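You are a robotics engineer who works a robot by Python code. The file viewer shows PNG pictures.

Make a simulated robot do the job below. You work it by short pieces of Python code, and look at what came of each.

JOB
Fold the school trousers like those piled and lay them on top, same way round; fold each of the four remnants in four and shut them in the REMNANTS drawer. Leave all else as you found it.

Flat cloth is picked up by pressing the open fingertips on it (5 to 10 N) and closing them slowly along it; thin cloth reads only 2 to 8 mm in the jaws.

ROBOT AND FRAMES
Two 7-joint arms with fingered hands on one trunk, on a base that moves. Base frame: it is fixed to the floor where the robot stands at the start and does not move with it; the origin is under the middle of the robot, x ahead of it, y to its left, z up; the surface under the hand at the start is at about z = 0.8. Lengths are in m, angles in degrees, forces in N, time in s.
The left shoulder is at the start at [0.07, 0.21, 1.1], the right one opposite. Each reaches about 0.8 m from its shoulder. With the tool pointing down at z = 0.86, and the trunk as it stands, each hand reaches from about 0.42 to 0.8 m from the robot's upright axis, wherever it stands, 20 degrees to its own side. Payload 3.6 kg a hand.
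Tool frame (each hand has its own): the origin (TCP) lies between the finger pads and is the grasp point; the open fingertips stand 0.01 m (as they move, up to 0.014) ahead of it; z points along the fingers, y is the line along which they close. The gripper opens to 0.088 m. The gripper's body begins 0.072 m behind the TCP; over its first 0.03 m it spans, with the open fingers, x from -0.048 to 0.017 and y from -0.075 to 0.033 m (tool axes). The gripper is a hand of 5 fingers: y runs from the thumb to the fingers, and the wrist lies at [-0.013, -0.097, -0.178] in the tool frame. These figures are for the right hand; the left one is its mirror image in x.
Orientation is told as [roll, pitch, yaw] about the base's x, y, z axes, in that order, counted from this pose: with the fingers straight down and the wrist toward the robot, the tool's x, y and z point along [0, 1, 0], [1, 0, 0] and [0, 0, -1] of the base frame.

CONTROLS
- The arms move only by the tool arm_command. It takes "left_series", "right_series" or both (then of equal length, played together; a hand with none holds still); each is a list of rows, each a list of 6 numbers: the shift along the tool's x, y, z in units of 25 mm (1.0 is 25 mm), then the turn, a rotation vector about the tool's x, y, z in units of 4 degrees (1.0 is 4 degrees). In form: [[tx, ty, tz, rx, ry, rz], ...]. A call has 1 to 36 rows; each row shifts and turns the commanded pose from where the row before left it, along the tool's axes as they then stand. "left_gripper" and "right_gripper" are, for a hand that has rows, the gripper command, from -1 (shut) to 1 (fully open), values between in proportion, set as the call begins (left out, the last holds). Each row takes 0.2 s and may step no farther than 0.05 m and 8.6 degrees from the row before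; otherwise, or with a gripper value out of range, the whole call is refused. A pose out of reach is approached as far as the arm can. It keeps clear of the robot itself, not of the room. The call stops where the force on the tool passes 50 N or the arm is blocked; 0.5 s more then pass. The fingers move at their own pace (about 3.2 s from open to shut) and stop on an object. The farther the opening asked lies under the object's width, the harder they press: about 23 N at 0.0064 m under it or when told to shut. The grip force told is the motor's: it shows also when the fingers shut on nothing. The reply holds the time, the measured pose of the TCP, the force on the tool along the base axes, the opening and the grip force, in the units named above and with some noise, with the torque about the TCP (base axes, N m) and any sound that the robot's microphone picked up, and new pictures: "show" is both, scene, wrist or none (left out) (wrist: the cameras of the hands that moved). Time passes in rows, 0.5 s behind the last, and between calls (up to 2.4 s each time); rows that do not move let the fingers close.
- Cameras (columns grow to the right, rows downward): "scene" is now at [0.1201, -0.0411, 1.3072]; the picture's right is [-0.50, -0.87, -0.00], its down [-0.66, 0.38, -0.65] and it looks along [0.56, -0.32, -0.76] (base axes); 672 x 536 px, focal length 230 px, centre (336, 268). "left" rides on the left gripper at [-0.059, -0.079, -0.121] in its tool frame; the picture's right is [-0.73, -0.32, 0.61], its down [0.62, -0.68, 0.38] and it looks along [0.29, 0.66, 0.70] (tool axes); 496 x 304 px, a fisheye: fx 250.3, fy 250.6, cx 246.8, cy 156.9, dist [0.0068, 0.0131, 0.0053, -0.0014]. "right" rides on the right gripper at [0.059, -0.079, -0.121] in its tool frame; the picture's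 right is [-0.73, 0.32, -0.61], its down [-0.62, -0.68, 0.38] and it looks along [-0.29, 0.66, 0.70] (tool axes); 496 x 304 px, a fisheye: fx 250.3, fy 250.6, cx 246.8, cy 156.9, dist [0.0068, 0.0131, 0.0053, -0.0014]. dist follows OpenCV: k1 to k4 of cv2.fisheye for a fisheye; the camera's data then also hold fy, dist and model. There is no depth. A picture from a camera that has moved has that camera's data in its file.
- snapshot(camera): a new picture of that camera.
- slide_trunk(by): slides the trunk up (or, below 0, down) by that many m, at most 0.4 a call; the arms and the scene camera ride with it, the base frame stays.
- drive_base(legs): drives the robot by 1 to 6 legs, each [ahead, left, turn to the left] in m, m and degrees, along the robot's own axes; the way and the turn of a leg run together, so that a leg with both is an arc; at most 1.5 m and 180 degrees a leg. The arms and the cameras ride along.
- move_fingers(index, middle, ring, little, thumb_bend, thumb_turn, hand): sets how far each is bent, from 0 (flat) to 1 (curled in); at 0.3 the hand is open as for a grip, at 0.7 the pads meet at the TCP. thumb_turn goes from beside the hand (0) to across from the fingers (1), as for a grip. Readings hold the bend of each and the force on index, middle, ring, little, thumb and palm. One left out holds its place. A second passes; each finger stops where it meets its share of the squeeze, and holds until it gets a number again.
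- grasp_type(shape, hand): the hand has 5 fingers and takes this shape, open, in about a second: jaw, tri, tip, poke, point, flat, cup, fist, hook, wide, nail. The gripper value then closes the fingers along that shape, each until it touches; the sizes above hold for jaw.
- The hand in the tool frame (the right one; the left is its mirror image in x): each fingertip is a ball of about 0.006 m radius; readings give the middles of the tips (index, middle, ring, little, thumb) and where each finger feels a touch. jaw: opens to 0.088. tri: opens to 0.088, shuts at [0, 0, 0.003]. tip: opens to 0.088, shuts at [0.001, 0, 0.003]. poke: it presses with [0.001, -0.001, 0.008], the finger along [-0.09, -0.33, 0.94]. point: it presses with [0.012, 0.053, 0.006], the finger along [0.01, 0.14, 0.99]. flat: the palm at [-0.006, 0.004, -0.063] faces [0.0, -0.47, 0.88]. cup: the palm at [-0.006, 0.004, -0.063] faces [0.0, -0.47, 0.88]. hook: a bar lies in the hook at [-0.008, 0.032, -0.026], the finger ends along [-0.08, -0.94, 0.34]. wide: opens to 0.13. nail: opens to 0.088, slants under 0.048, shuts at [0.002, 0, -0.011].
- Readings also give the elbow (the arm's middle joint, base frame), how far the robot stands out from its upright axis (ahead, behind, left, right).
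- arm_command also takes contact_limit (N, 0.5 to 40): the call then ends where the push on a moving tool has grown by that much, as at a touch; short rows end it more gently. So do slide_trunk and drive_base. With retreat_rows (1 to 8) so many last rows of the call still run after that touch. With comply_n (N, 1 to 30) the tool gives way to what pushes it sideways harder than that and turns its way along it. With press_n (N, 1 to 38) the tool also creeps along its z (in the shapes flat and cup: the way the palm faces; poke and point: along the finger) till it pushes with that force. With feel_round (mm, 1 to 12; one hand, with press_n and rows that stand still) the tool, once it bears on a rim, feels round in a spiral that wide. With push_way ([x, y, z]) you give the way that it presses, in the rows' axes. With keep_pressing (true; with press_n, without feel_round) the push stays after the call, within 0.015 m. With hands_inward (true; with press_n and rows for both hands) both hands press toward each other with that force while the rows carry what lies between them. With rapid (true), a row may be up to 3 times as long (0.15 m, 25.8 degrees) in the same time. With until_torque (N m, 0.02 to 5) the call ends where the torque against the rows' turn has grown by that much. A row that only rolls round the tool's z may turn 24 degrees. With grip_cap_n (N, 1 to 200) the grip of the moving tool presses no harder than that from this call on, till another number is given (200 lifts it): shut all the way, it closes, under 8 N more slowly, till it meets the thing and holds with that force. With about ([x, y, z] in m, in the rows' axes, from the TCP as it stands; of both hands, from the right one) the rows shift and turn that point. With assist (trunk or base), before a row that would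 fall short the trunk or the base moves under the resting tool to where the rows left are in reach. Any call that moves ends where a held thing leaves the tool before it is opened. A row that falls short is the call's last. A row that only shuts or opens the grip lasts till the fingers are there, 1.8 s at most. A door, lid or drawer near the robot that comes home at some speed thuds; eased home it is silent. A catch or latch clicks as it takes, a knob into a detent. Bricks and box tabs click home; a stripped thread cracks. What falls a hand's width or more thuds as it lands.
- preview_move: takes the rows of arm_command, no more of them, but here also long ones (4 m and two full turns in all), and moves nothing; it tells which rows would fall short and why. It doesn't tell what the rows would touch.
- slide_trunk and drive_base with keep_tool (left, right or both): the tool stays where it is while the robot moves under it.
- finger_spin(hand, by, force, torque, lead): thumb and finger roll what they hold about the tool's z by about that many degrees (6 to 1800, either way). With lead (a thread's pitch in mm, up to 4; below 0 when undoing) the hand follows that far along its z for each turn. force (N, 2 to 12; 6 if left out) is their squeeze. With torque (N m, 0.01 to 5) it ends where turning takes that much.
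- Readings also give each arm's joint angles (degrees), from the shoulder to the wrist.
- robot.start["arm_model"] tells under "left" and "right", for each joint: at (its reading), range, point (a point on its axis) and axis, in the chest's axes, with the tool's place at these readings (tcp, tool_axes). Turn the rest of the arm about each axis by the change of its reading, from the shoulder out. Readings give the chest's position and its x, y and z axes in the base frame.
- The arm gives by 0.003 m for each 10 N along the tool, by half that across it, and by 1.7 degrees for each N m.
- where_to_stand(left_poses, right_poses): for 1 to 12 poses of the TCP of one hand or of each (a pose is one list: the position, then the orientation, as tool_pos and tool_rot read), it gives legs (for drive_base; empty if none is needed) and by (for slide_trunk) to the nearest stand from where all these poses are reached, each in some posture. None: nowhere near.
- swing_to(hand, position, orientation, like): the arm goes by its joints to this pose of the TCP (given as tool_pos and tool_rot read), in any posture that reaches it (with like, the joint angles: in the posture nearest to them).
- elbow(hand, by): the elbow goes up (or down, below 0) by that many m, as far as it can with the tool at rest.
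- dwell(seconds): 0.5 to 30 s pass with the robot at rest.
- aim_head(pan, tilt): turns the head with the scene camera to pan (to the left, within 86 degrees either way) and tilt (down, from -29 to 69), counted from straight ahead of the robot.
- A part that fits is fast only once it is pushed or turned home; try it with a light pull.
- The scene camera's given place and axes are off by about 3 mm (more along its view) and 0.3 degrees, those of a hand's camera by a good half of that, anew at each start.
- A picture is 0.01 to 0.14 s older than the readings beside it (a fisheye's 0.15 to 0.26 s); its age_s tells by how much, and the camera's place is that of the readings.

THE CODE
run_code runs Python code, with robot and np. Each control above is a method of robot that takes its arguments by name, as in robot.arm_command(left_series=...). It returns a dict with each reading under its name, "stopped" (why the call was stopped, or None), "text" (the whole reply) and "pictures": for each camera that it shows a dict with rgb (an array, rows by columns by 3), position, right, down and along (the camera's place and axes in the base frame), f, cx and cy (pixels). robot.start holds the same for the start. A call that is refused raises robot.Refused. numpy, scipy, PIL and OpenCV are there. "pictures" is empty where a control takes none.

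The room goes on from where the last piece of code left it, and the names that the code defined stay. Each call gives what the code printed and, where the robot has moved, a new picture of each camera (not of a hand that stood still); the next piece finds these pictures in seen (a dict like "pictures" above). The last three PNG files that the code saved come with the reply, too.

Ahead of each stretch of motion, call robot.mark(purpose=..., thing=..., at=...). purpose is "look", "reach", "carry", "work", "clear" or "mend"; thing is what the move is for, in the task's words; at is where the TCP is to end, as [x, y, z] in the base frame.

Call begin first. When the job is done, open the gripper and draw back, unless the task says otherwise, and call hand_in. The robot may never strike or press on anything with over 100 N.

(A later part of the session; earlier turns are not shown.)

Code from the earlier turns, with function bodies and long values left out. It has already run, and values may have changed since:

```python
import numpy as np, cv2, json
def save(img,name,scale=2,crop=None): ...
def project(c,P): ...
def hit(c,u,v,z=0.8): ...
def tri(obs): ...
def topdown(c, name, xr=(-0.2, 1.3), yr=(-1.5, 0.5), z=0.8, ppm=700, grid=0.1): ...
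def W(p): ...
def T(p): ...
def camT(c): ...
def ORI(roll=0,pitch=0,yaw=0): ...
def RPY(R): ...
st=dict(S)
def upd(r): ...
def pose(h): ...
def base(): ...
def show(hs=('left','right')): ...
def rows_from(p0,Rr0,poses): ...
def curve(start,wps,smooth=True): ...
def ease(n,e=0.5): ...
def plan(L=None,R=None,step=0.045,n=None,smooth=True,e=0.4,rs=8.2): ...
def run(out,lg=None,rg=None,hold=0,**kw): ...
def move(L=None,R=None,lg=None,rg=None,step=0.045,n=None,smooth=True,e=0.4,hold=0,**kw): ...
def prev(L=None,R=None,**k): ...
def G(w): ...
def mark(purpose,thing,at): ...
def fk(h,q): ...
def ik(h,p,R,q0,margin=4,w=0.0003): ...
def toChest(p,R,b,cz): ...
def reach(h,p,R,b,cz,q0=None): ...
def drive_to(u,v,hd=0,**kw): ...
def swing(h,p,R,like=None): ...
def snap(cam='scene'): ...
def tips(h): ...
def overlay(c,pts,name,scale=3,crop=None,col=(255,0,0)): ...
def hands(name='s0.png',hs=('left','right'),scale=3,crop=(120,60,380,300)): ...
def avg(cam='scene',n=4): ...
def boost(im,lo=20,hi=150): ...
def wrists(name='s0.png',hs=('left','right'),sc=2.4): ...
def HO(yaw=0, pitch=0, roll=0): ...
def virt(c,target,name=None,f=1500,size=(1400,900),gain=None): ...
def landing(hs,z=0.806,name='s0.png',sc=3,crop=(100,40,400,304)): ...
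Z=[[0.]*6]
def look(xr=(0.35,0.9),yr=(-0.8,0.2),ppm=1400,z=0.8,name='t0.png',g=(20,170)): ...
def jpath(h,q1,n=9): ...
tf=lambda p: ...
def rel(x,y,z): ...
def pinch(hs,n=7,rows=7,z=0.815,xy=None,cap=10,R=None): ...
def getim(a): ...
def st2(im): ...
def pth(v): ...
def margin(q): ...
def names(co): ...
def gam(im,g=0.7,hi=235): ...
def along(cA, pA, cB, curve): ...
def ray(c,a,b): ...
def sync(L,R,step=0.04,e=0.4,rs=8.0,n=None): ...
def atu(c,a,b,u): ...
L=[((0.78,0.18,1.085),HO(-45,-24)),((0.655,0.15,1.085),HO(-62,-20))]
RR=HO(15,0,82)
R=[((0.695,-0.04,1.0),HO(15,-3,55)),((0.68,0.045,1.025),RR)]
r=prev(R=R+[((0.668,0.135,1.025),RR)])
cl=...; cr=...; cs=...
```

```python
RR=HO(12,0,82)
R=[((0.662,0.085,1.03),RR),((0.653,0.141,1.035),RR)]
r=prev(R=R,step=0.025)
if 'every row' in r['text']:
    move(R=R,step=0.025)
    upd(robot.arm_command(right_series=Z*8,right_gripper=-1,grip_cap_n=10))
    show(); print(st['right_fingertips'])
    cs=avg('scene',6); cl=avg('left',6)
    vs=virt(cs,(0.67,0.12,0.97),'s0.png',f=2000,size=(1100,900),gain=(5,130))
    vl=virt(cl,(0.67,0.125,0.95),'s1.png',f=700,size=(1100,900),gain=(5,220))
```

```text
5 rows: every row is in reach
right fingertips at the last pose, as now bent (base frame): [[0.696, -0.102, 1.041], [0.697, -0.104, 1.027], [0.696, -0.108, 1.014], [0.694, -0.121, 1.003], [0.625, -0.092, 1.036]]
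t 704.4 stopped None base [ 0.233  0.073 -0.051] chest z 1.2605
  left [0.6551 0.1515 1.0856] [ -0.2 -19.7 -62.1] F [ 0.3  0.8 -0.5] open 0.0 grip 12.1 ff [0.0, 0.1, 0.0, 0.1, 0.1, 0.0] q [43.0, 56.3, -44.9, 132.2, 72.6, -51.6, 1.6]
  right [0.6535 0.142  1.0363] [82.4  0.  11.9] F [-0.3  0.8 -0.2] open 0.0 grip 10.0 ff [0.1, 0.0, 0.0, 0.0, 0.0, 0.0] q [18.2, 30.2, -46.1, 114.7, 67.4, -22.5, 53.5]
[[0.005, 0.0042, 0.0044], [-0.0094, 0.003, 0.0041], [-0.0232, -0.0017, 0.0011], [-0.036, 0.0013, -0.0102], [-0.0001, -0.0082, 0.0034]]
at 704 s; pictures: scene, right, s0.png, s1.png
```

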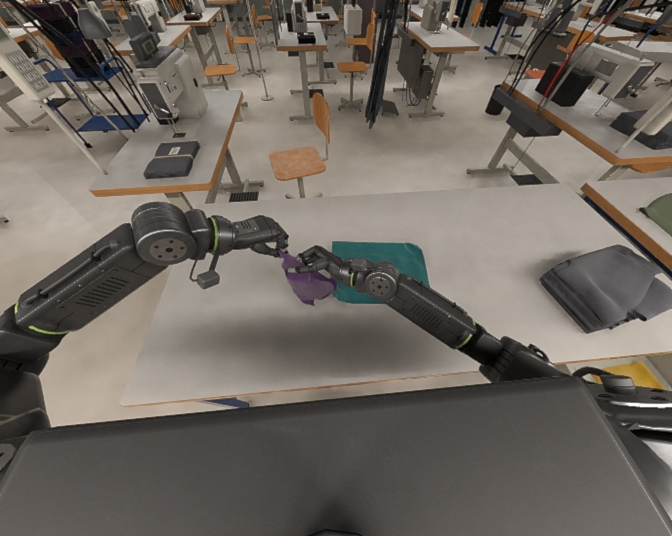

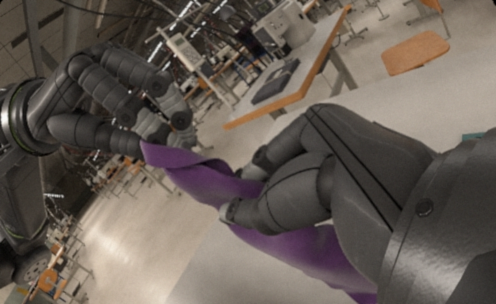

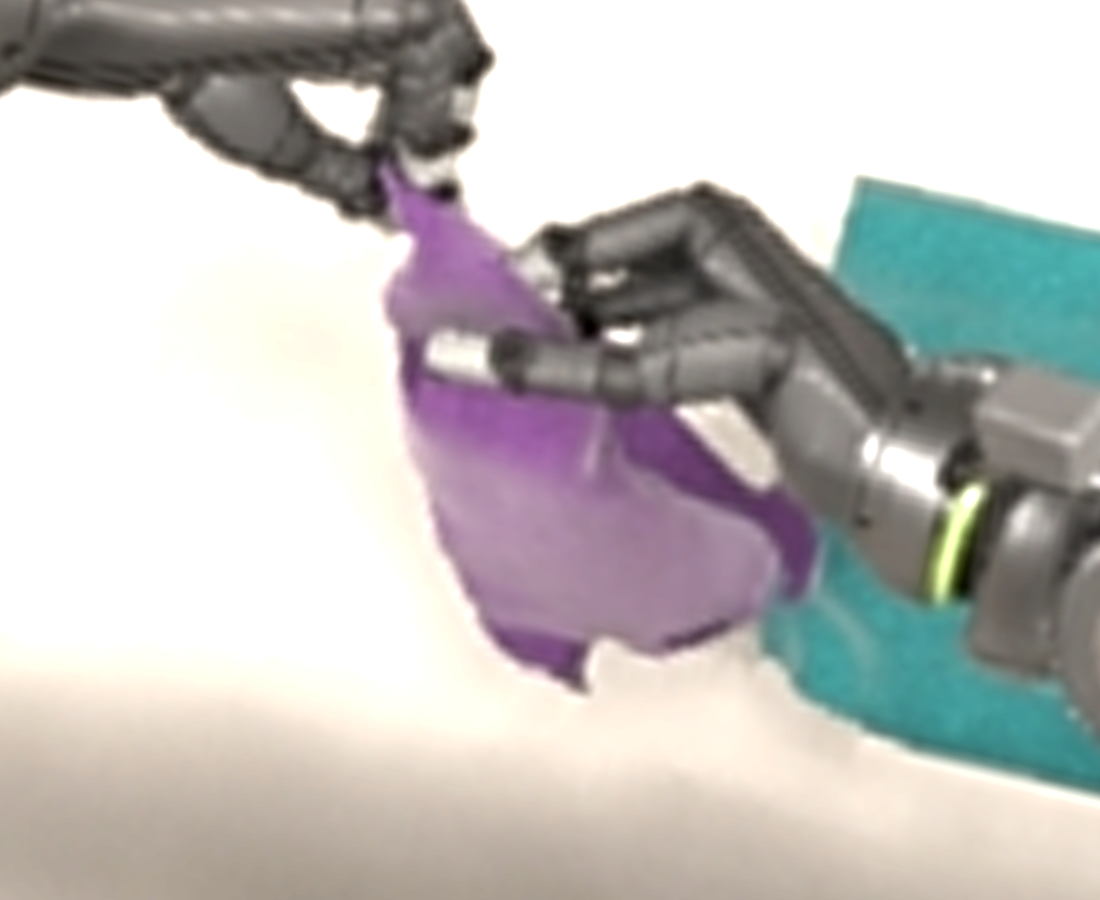

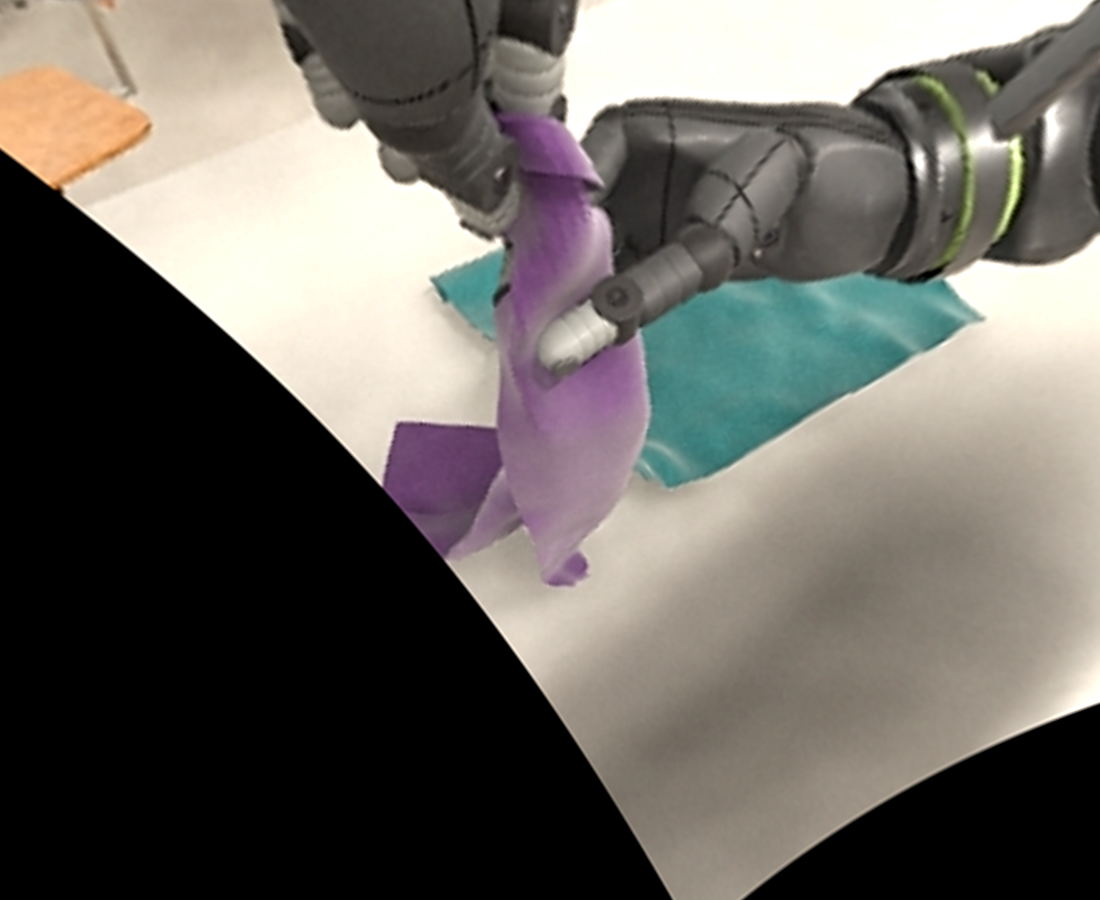

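```python
for y,ro,p in [(-130,40,(0.655,0.11,0.88)),(-110,40,(0.655,0.11,0.88)),(-90,45,(0.655,0.11,0.88)),(-110,30,(0.62,0.16,0.90))]:
    print(y,ro,reach('left',np.array(p),HO(y,0,ro),base(),1.26,st['left_joint angles']), np.round(HO(y,0,ro)[:,2],2))
print(reach('right',np.array((0.635,0.10,1.085)),HO(30,0,82),base(),1.26,st['right_joint angles']))
mark('clear','purple remnant: corner B',(0.65,0.22,1.10))
upd(robot.arm_command(left_series=Z*4,left_gripper=G(0.04)))
move(L=[((0.652,0.175,1.115),HO(-66,-14)),((0.645,0.24,1.10),HO(-75,-8,5))],step=0.03)
show(('left',))
cs=avg('scene',4); cl=avg('left',4)
vs=virt(cs,(0.67,0.12,0.97),'s0.png',f=2000,size=(1100,900),gain=(5,130))
vl=virt(cl,(0.67,0.125,0.93),'s1.png',f=900,size=(1100,900),gain=(5,220))
```

```text
-130 40 (array([  31.,   41.,  -58.,  105.,   86.,  -50., -108.]), np.float64(0.0), array([0.21, 0.39, 1.05])) [ 0.49 -0.41 -0.77]
-110 40 (array([ 36.,  46., -72., 114.,  56., -31., -64.]), np.float64(0.0), array([0.21, 0.41, 1.08])) [ 0.6  -0.22 -0.77]
-90 45 (array([ 23.,  42., -66., 120.,  11., -39., -26.]), np.float64(0.0), array([0.18, 0.4 , 1.04])) [ 0.71  0.   -0.71]
-110 30 (array([ 35.,  55., -67., 121.,  69., -41., -66.]), np.float64(0.0), array([0.19, 0.45, 1.1 ])) [ 0.47 -0.17 -0.87]
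(array([ 22.,  32., -34., 113., 101., -47.,  30.]), np.float64(0.0), array([ 0.19, -0.36,  1.02]))
t 707.6 stopped None base [ 0.233  0.073 -0.051] chest z 1.2605
  left [0.6455 0.2394 1.0995] [  5.1  -8.3 -74.9] F [ 0.2 -0.   0.9] open 0.0401 grip 0.1 ff [0.1, 0.0, 0.0, 0.0, 0.0, 0.1] q [46.7, 67.4, -39.9, 127.9, 96.3, -62.7, -24.9]
at 708 s; pictures: scene, left, s0.png, s1.png
```

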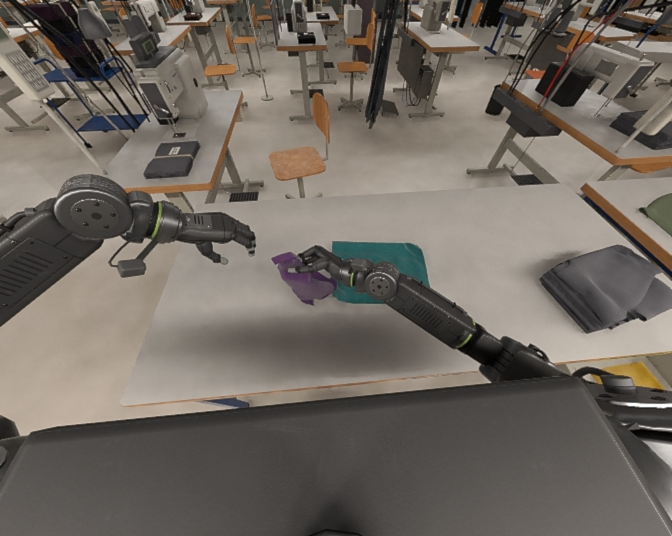

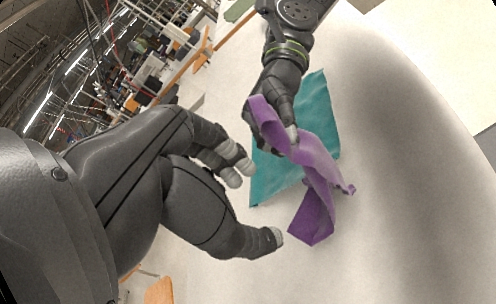

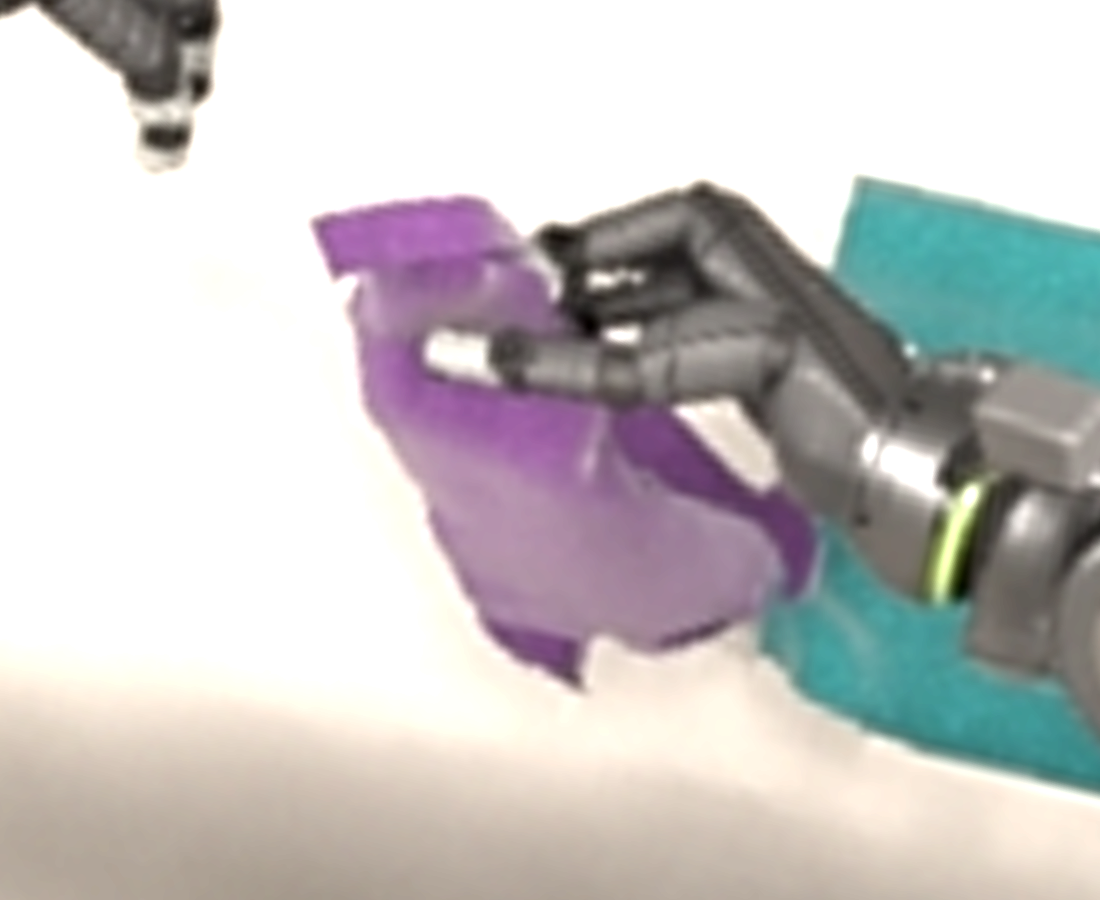

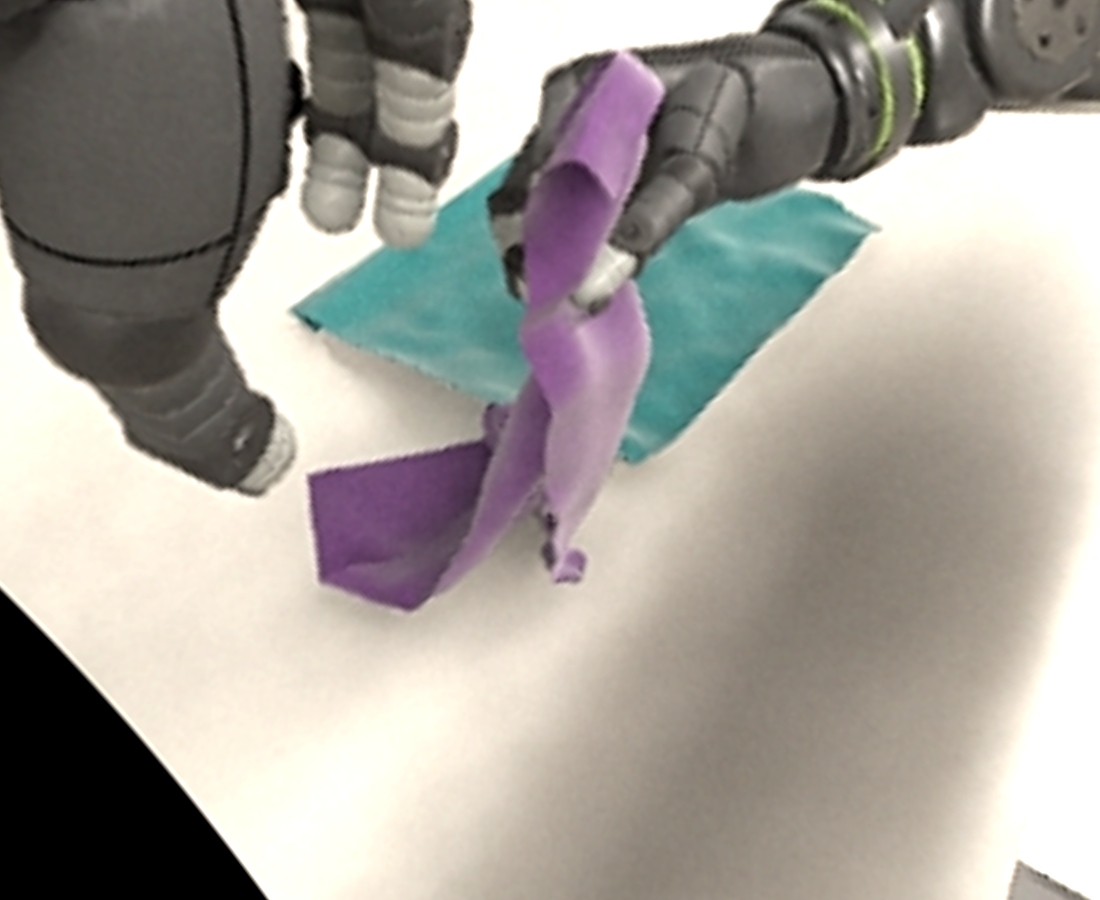

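```python
R=[((0.635,0.12,1.055),HO(28,0,82)),((0.615,0.095,1.07),HO(45,0,82))]
L=[((0.625,0.235,1.02),HO(-95,-4,22)),((0.605,0.20,0.94),HO(-115,0,40))]
out,ok=sync(L,R,step=0.035)
if ok:
    mark('reach','purple remnant: corner C',(0.605,0.20,0.94))
    run(out,hold=3); show()
    cs=avg('scene',6); cl=avg('left',6)
    vs=virt(cs,(0.65,0.10,0.90),'s0.png',f=2400,size=(1100,900),gain=(5,120))
    vl=virt(cl,(0.66,0.10,0.88),'s1.png',f=1000,size=(1100,900),gain=(5,220))
```

```text
8 rows; dist [0.111 0.108 0.111 0.122 0.134 0.147 0.158 0.167] every row is in reach
t 709.9 stopped None base [0.233 0.073 0.049] chest z 1.2611
  left [0.6037 0.2006 0.9401] [ 3.99e+01 -1.00e-01 -1.15e+02] F [-0.9 -0.4  0.9] open 0.0401 grip 0.1 ff [0.0, 0.0, 0.0, 0.0, 0.0, 0.0] q [21.3, 67.1, -52.3, 129.7, 80.3, -35.0, -86.9]
  right [0.6145 0.0953 1.0702] [82.1 -0.1 44.6] F [-0.8  1.  -0.3] open 0.0 grip 10.0 ff [0.0, 0.0, 0.0, 0.0, 0.0, 0.1] q [30.2, 34.1, -44.0, 104.8, 118.9, -54.7, 14.6]
at 711 s; pictures: scene, right, left, s0.png, s1.png
```

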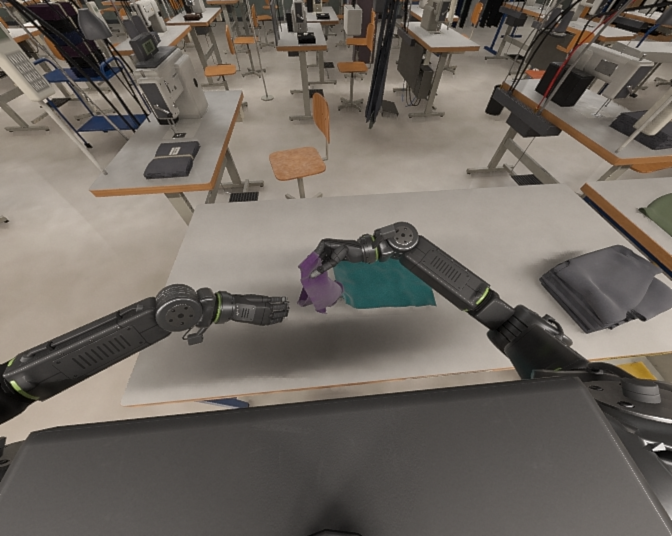

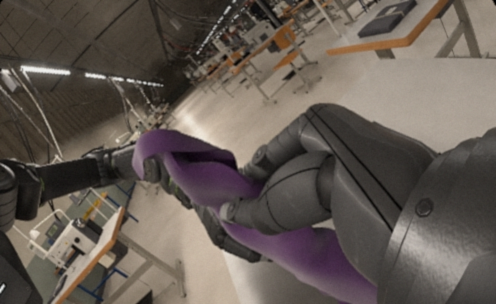

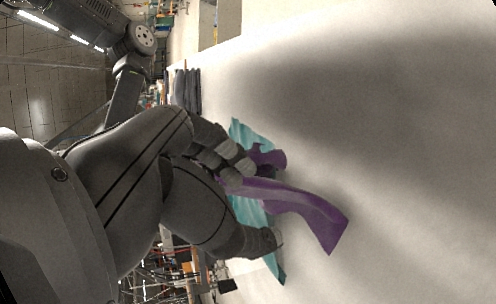

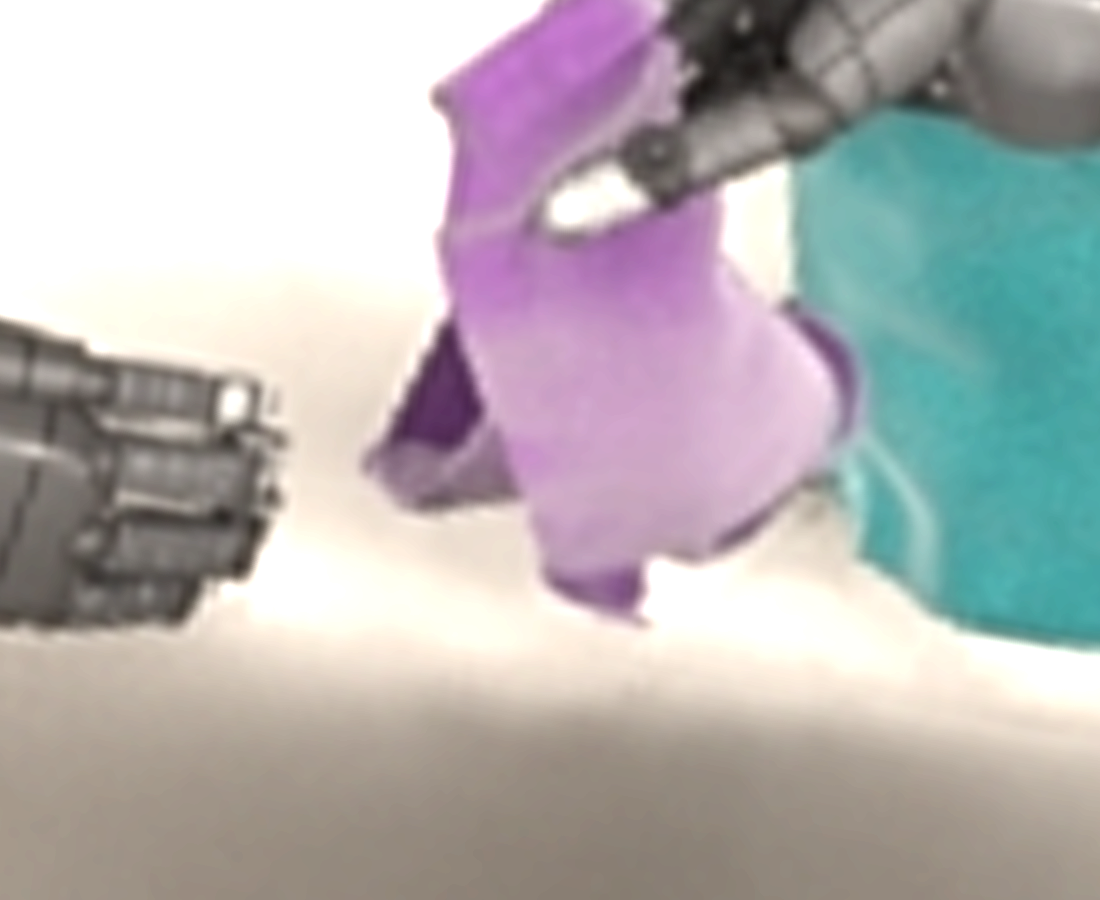

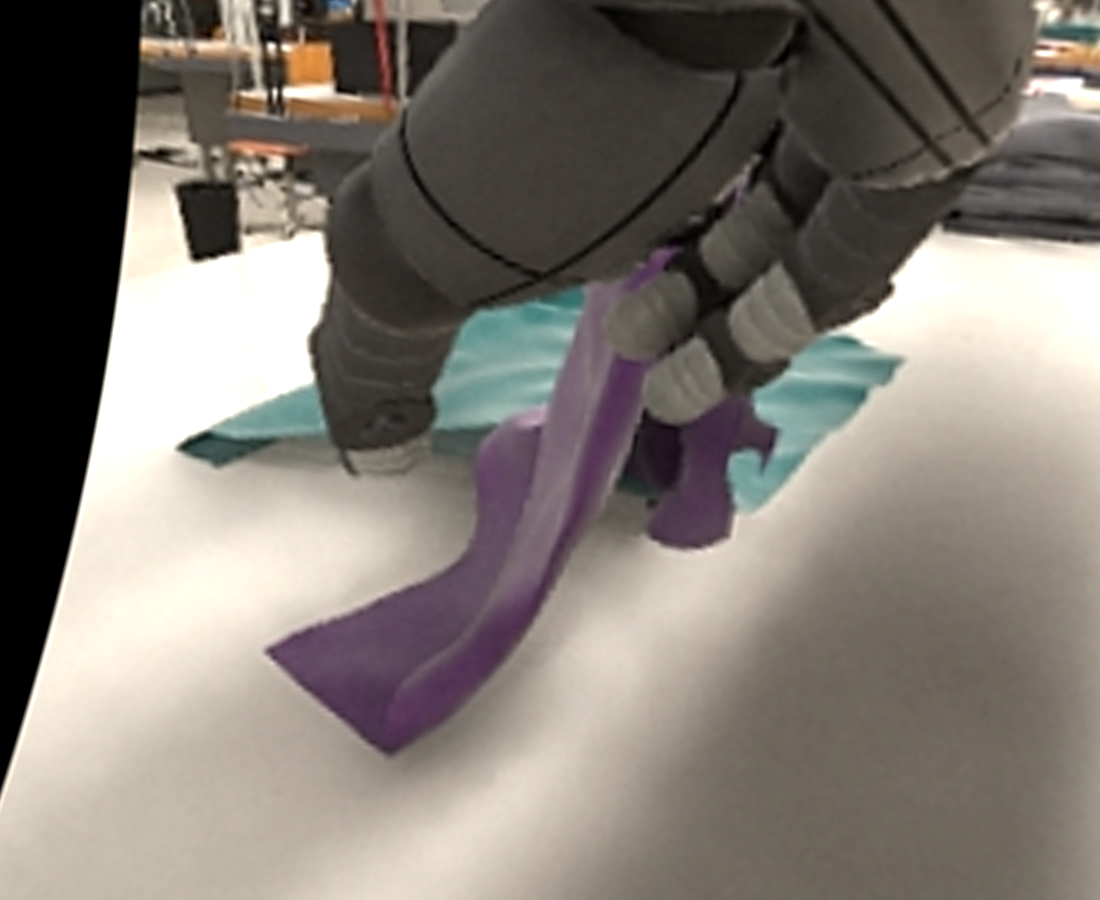

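```python
print(cl['position'])
for n,a,b in [('tip',(645,625),(765,468)),('tipb',(645,565),(775,430)),('lobe',(700,555),(690,545)),('lobe2',(620,615),(690,545)),('curl',(545,575),(730,510)),('foldpt',(368,462),(390,755))]:
    P,e=tri([(vs,*a),(vl,*b)]); print(n,np.round(P,3),np.round(e,1).tolist())
cs=avg('scene',12); cl=avg('left',8)
vs2=virt(cs,(0.645,0.085,0.88),'s0.png',f=4500,size=(1100,900),gain=(25,125))
vl2=virt(cl,(0.645,0.085,0.88),'s1.png',f=2400,size=(1100,900),gain=(5,130))
```

```text
[0.52552741 0.32363218 0.9958    ]
tip [0.609 0.07  0.877] [[0.1, 12.2], [-9.8, -5.9]]
tipb [0.613 0.071 0.891] [[0.2, 36.2], [-28.7, -18.0]]
lobe [0.642 0.056 0.839] [[0.4, 33.6], [-24.6, -16.2]]
lobe2 [0.626 0.078 0.849] [[0.1, 4.7], [-3.8, -2.3]]
curl [0.614 0.098 0.877] [[-0.1, 33.6], [-28.6, -18.4]]
foldpt [0.683 0.159 0.807] [[2.8, 18.3], [-17.2, -10.7]]
at 711 s; pictures: s0.png, s1.png
```

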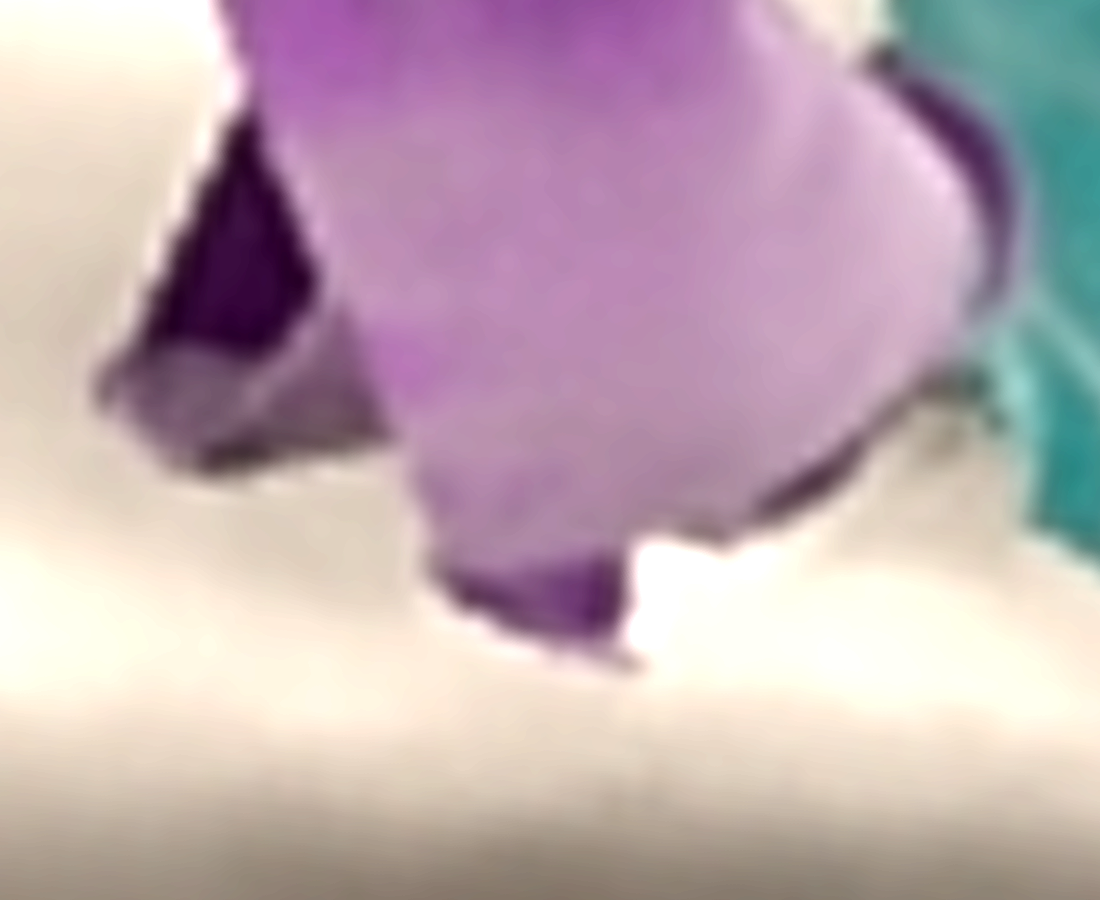

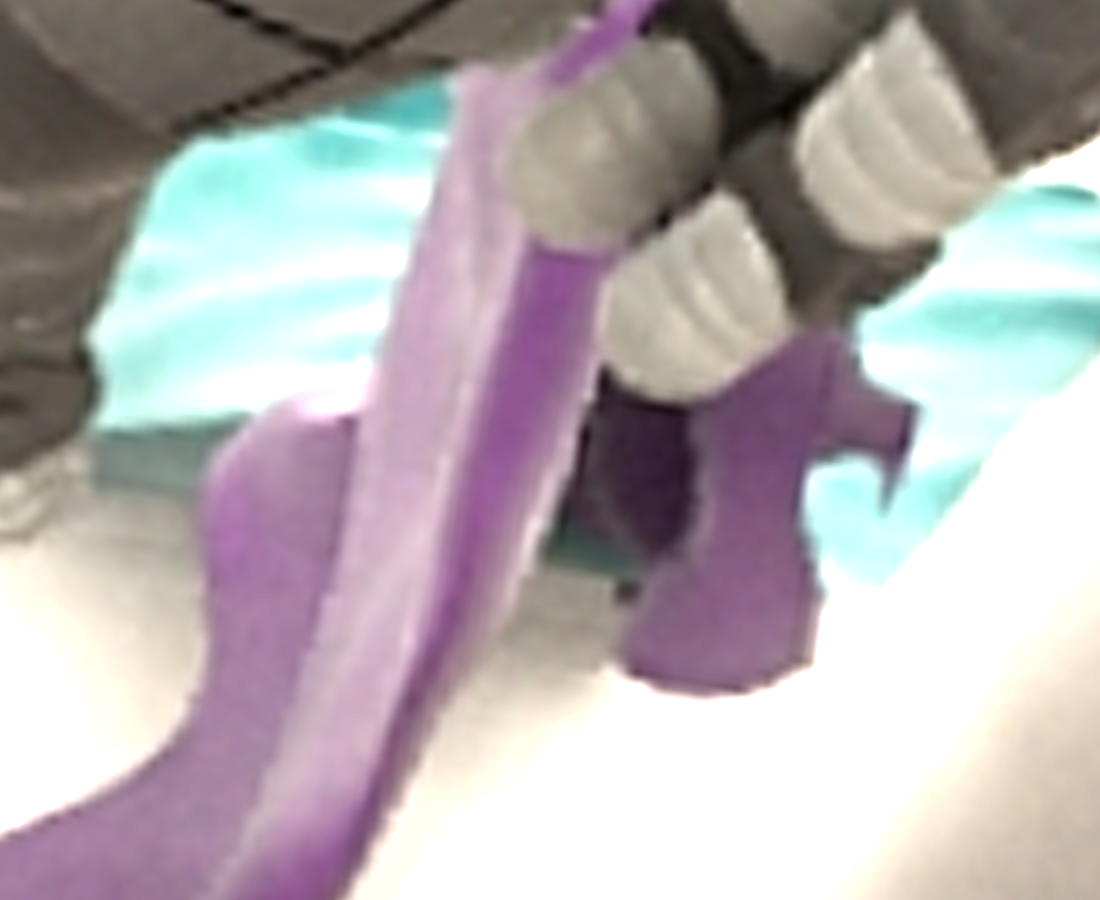

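```python
R=[((0.665,0.135,1.06),HO(30,0,82)),((0.695,0.145,1.025),HO(22,0,82)),((0.665,0.115,1.018),HO(30,0,82)),((0.625,0.085,1.022),HO(42,0,82))]
L=[((0.605,0.215,0.94),HO(-112,0,38)),((0.606,0.22,0.93),HO(-108,0,36)),((0.606,0.205,0.915),HO(-104,0,33)),((0.606,0.185,0.90),HO(-100,0,30))]
out,ok=sync(L,R,step=0.02)
if ok:
    mark('work','purple remnant: part corner C from A',(0.625,0.085,1.022))
    run(out,hold=2); show()
    cs=avg('scene',8); cl=avg('left',6)
    vs=virt(cs,(0.65,0.09,0.86),'s0.png',f=3000,size=(1100,900),gain=(15,120))
    vl=virt(cl,(0.65,0.09,0.85),'s1.png',f=1300,size=(1100,900),gain=(5,170))
```

```text
16 rows; dist [0.165 0.163 0.16  0.158 0.157 0.155 0.153 0.151 0.15  0.149 0.149 0.15
 0.152 0.154 0.156 0.159] every row is in reach
t 714.5 stopped None base [ 0.233  0.073 -0.051] chest z 1.2606
  left [0.606  0.1855 0.8997] [ 3.020e+01  1.000e-01 -1.001e+02] F [-0.5 -0.5  0.9] open 0.0401 grip 0.1 ff [0.0, 0.0, 0.0, 0.1, 0.1, 0.1] q [17.9, 57.6, -52.2, 128.0, 55.3, -42.1, -55.3]
  right [0.6245 0.0849 1.0222] [81.8  0.2 42.1] F [-1.1  1.4  0.3] open 0.0 grip 10.2 ff [0.0, 0.0, 0.0, 0.0, 0.1, 0.0] q [26.0, 33.2, -43.2, 98.8, 119.4, -55.5, 6.5]
at 715 s; pictures: scene, right, left, s0.png, s1.png
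```

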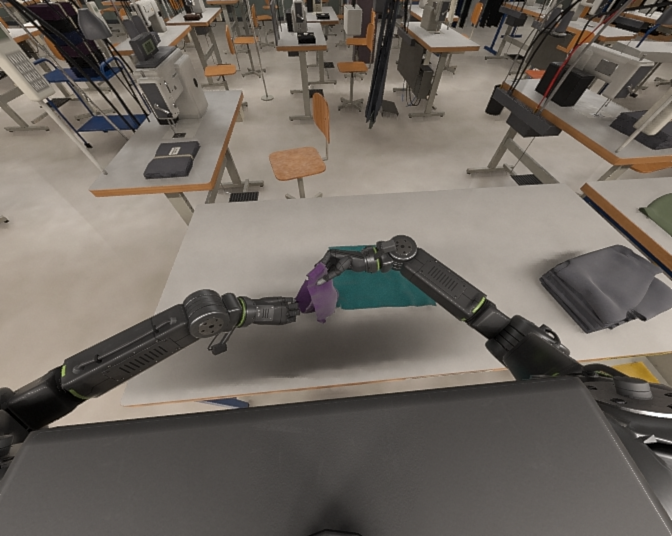

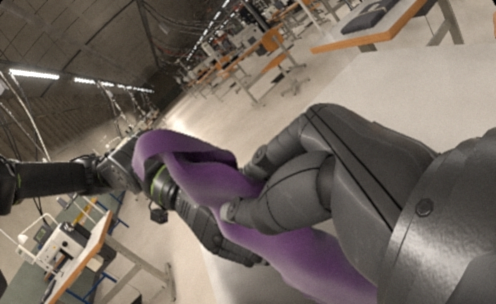

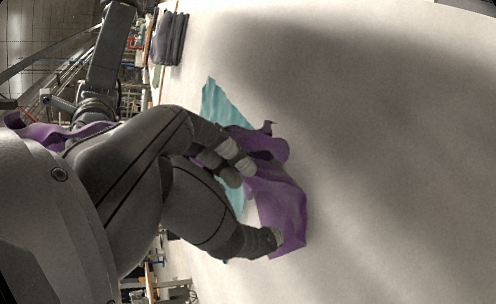

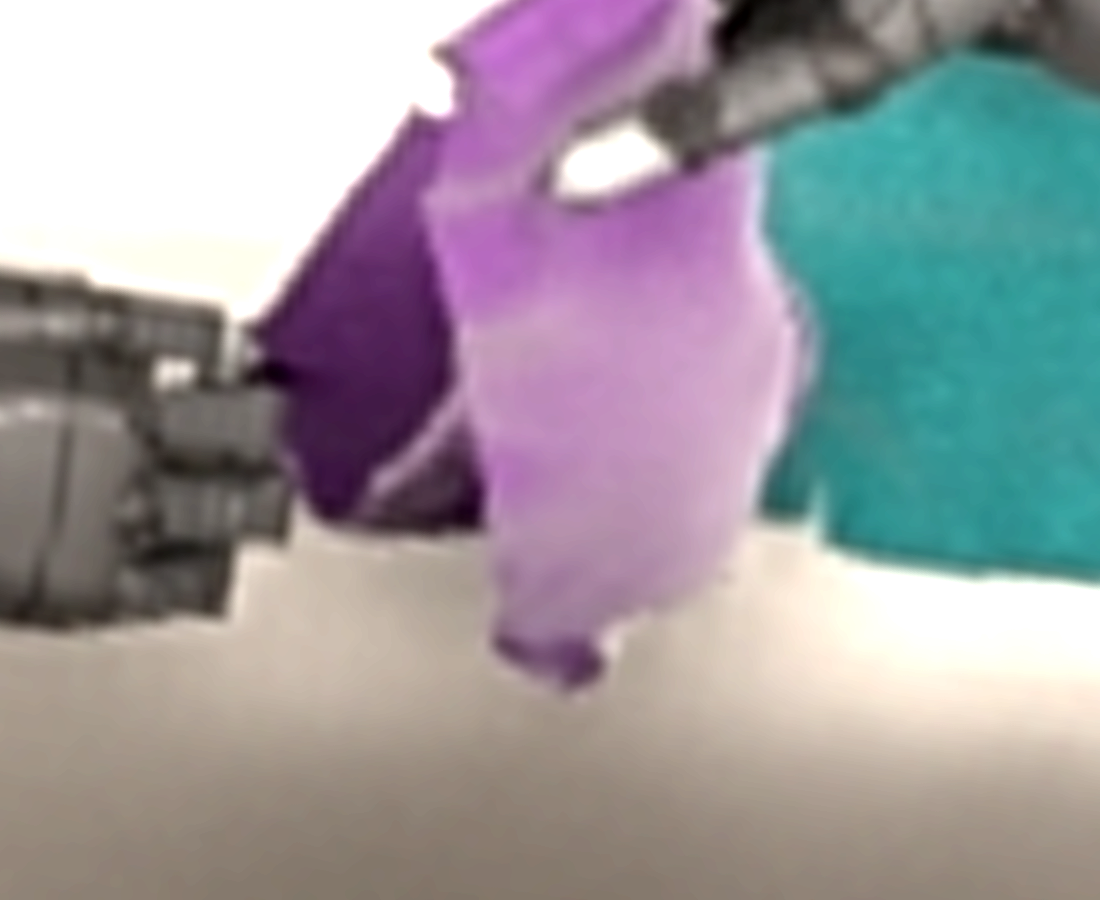

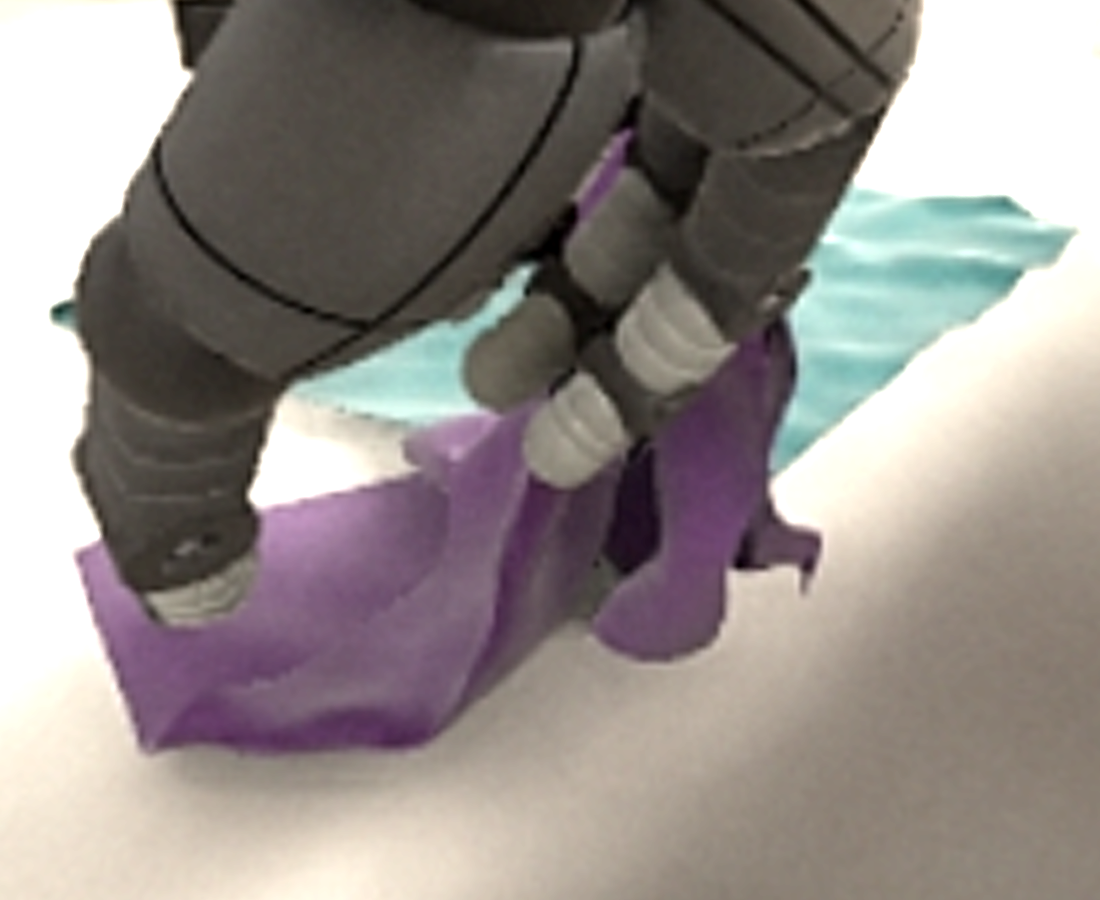

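```python
print(cl['position'])
for n,b in dict(lobeL=(595,628),lobeB=(660,660),lobeR=(722,620),small=(818,540),smalltip=(805,592),edge1=(660,540),edge2=(655,450),bulge=(795,380),foldpt=(150,750),D=(78,555)).items():
    d=ray(vl,*b); out=[]
    for z in (0.803,0.815,0.83,0.845,0.86):
        P=vl['position']+d*(z-vl['position'][2])/d[2]; out.append((np.round(P,3).tolist(),np.round(project(vs,P)).astype(int).tolist()))
    print(n,out)
```

```text
[0.50951722 0.28222247 0.9754    ]
lobeL [([0.644, 0.082, 0.803], [583, 582]), ([0.634, 0.096, 0.815], [521, 594]), ([0.623, 0.113, 0.83], [441, 609]), ([0.611, 0.13, 0.845], [355, 625]), ([0.599, 0.148, 0.86], [266, 642])]
lobeB [([0.625, 0.083, 0.803], [572, 651]), ([0.617, 0.097, 0.815], [510, 660]), ([0.607, 0.114, 0.83], [429, 671]), ([0.597, 0.132, 0.845], [344, 682]), ([0.587, 0.149, 0.86], [255, 694])]
lobeR [([0.622, 0.062, 0.803], [660, 671]), ([0.614, 0.077, 0.815], [593, 679]), ([0.604, 0.096, 0.83], [507, 688]), ([0.595, 0.116, 0.845], [415, 698]), ([0.585, 0.135, 0.86], [319, 709])]
small [([0.62, 0.017, 0.803], [849, 693]), ([0.612, 0.036, 0.815], [772, 700]), ([0.602, 0.059, 0.83], [672, 708]), ([0.593, 0.082, 0.845], [568, 716]), ([0.583, 0.105, 0.86], [457, 725])]
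smalltip [([0.612, 0.04, 0.803], [749, 718]), ([0.605, 0.057, 0.815], [677, 723]), ([0.596, 0.078, 0.83], [584, 729]), ([0.587, 0.099, 0.845], [486, 736]), ([0.578, 0.12, 0.86], [383, 743])]
edge1 [([0.652, 0.041, 0.803], [755, 562]), ([0.642, 0.058, 0.815], [685, 575]), ([0.629, 0.079, 0.83], [593, 592]), ([0.617, 0.1, 0.845], [496, 609]), ([0.605, 0.121, 0.86], [394, 628])]
edge2 [([0.679, 0.0, 0.803], [926, 473]), ([0.667, 0.02, 0.815], [848, 490]), ([0.652, 0.044, 0.83], [746, 512]), ([0.637, 0.069, 0.845], [639, 536]), ([0.623, 0.094, 0.86], [525, 561])]
bulge [([0.668, -0.066, 0.803], [1202, 530]), ([0.657, -0.042, 0.815], [1110, 545]), ([0.643, -0.012, 0.83], [989, 563]), ([0.629, 0.019, 0.845], [861, 583]), ([0.616, 0.049, 0.86], [727, 604])]
foldpt [([0.691, 0.168, 0.803], [250, 381]), ([0.679, 0.175, 0.815], [206, 403]), ([0.663, 0.185, 0.83], [149, 430]), ([0.647, 0.195, 0.845], [89, 460]), ([0.631, 0.205, 0.86], [25, 491])]
D [([0.764, 0.132, 0.803], [422, 141]), ([0.746, 0.142, 0.815], [372, 173]), ([0.724, 0.155, 0.83], [306, 215]), ([0.702, 0.168, 0.845], [236, 260]), ([0.68, 0.181, 0.86], [161, 307])]
at 715 s; pictures: none, as the robot has not moved
```

```python
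vl2=virt(cl,(0.61,0.09,0.85),'s1.png',f=2600,size=(1000,1000),gain=(5,120))
vs2=virt(cs,(0.61,0.09,0.86),'s0.png',f=5000,size=(1000,1000),gain=(30,115))
print(hit(vs,415,110,0.803),hit(vl,78,555,0.803))
```

```text
[0.77326622 0.13415847 0.803     ] [0.76387577 0.13155676 0.803     ]
at 715 s; pictures: s1.png, s0.png
```

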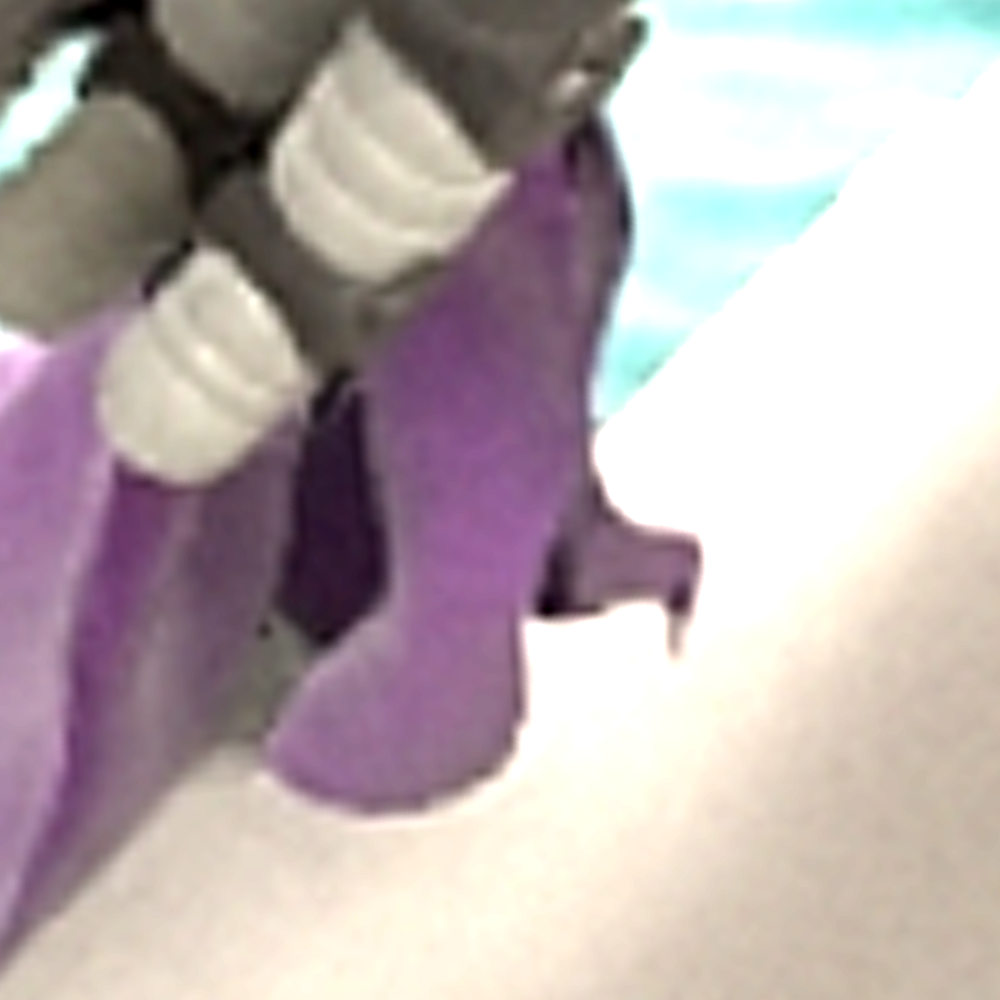

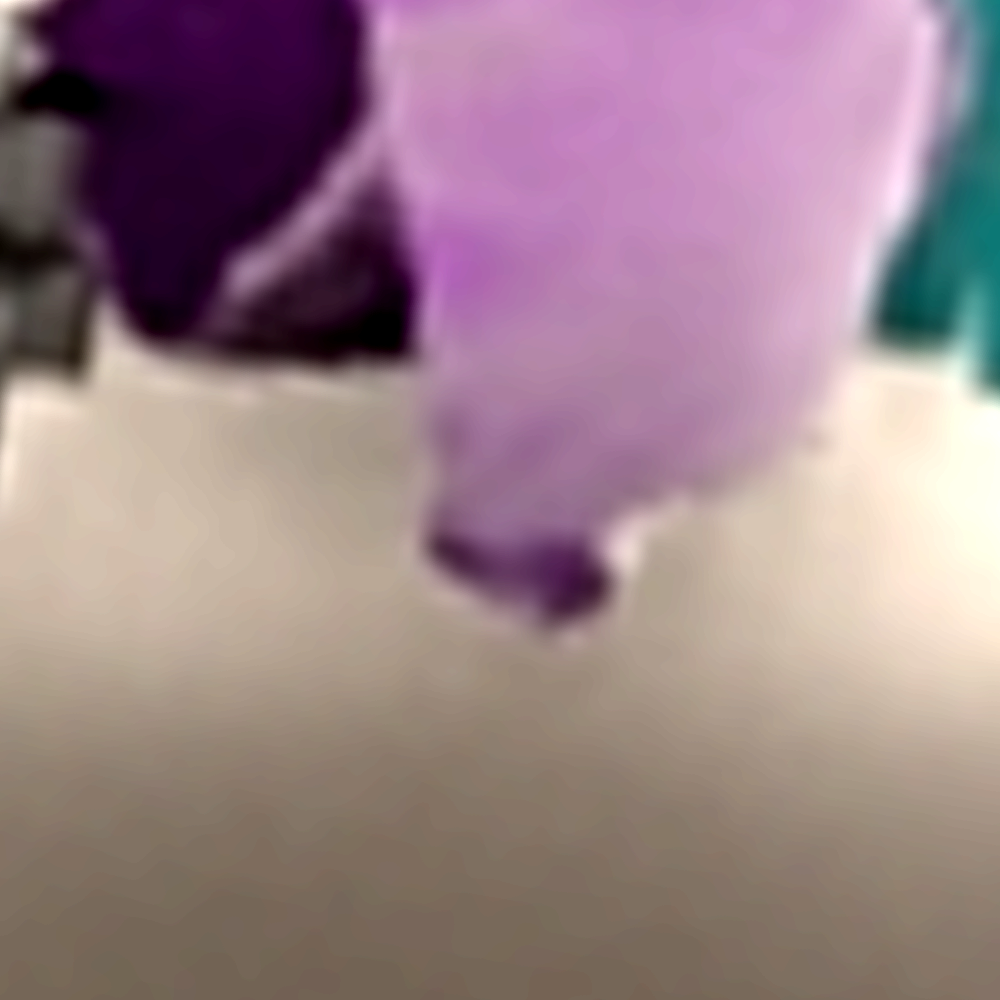

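```python
show(['left','right'])
print(base())
```

```text
t 714.5 stopped None base [ 0.233  0.073 -0.051] chest z 1.2606
  left [0.606  0.1855 0.8997] [ 3.020e+01  1.000e-01 -1.001e+02] F [-0.5 -0.5  0.9] open 0.0401 grip 0.1 ff [0.0, 0.0, 0.0, 0.1, 0.1, 0.1] q [17.9, 57.6, -52.2, 128.0, 55.3, -42.1, -55.3]
  right [0.6245 0.0849 1.0222] [81.8  0.2 42.1] F [-1.1  1.4  0.3] open 0.0 grip 10.2 ff [0.0, 0.0, 0.0, 0.0, 0.1, 0.0] q [26.0, 33.2, -43.2, 98.8, 119.4, -55.5, 6.5]
(np.float64(0.23277419032955082), np.float64(0.07324272193482464), np.float64(-0.05073971304531355))
at 715 s; pictures: none, as the robot has not moved
```

```python
cs=avg('scene',6); cl=avg('left',6); cr=avg('right',6)
vs=virt(cs,(0.62,0.08,0.88),'s0.png',f=1700,size=(1300,1000),gain=(10,170))
vl=virt(cl,(0.61,0.08,0.87),'s1.png',f=700,size=(1300,1000),gain=(5,200))
c=dict(cr); c['rgb']=boost(cr['rgb'],5,150); overlay(c,[],'s2.png',2.6)
print(cs['position'],cl['position'],cr['position'])
print(tips('left').round(3)); print(tips('right').round(3))
```

```text
[0.35487568 0.06816761 1.4607    ] [0.50951722 0.28222247 0.9754    ] [ 0.64132107 -0.04980853  1.098     ]
[[0.598 0.16  0.895]
 [0.61  0.158 0.902]
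 [0.621 0.156 0.911]
 [0.626 0.154 0.927]
 [0.611 0.212 0.898]]
[[0.624 0.092 1.027]
 [0.625 0.09  1.013]
 [0.624 0.081 0.999]
 [0.634 0.074 0.988]
 [0.617 0.082 1.022]]
at 715 s; pictures: s0.png, s1.png, s2.png
```

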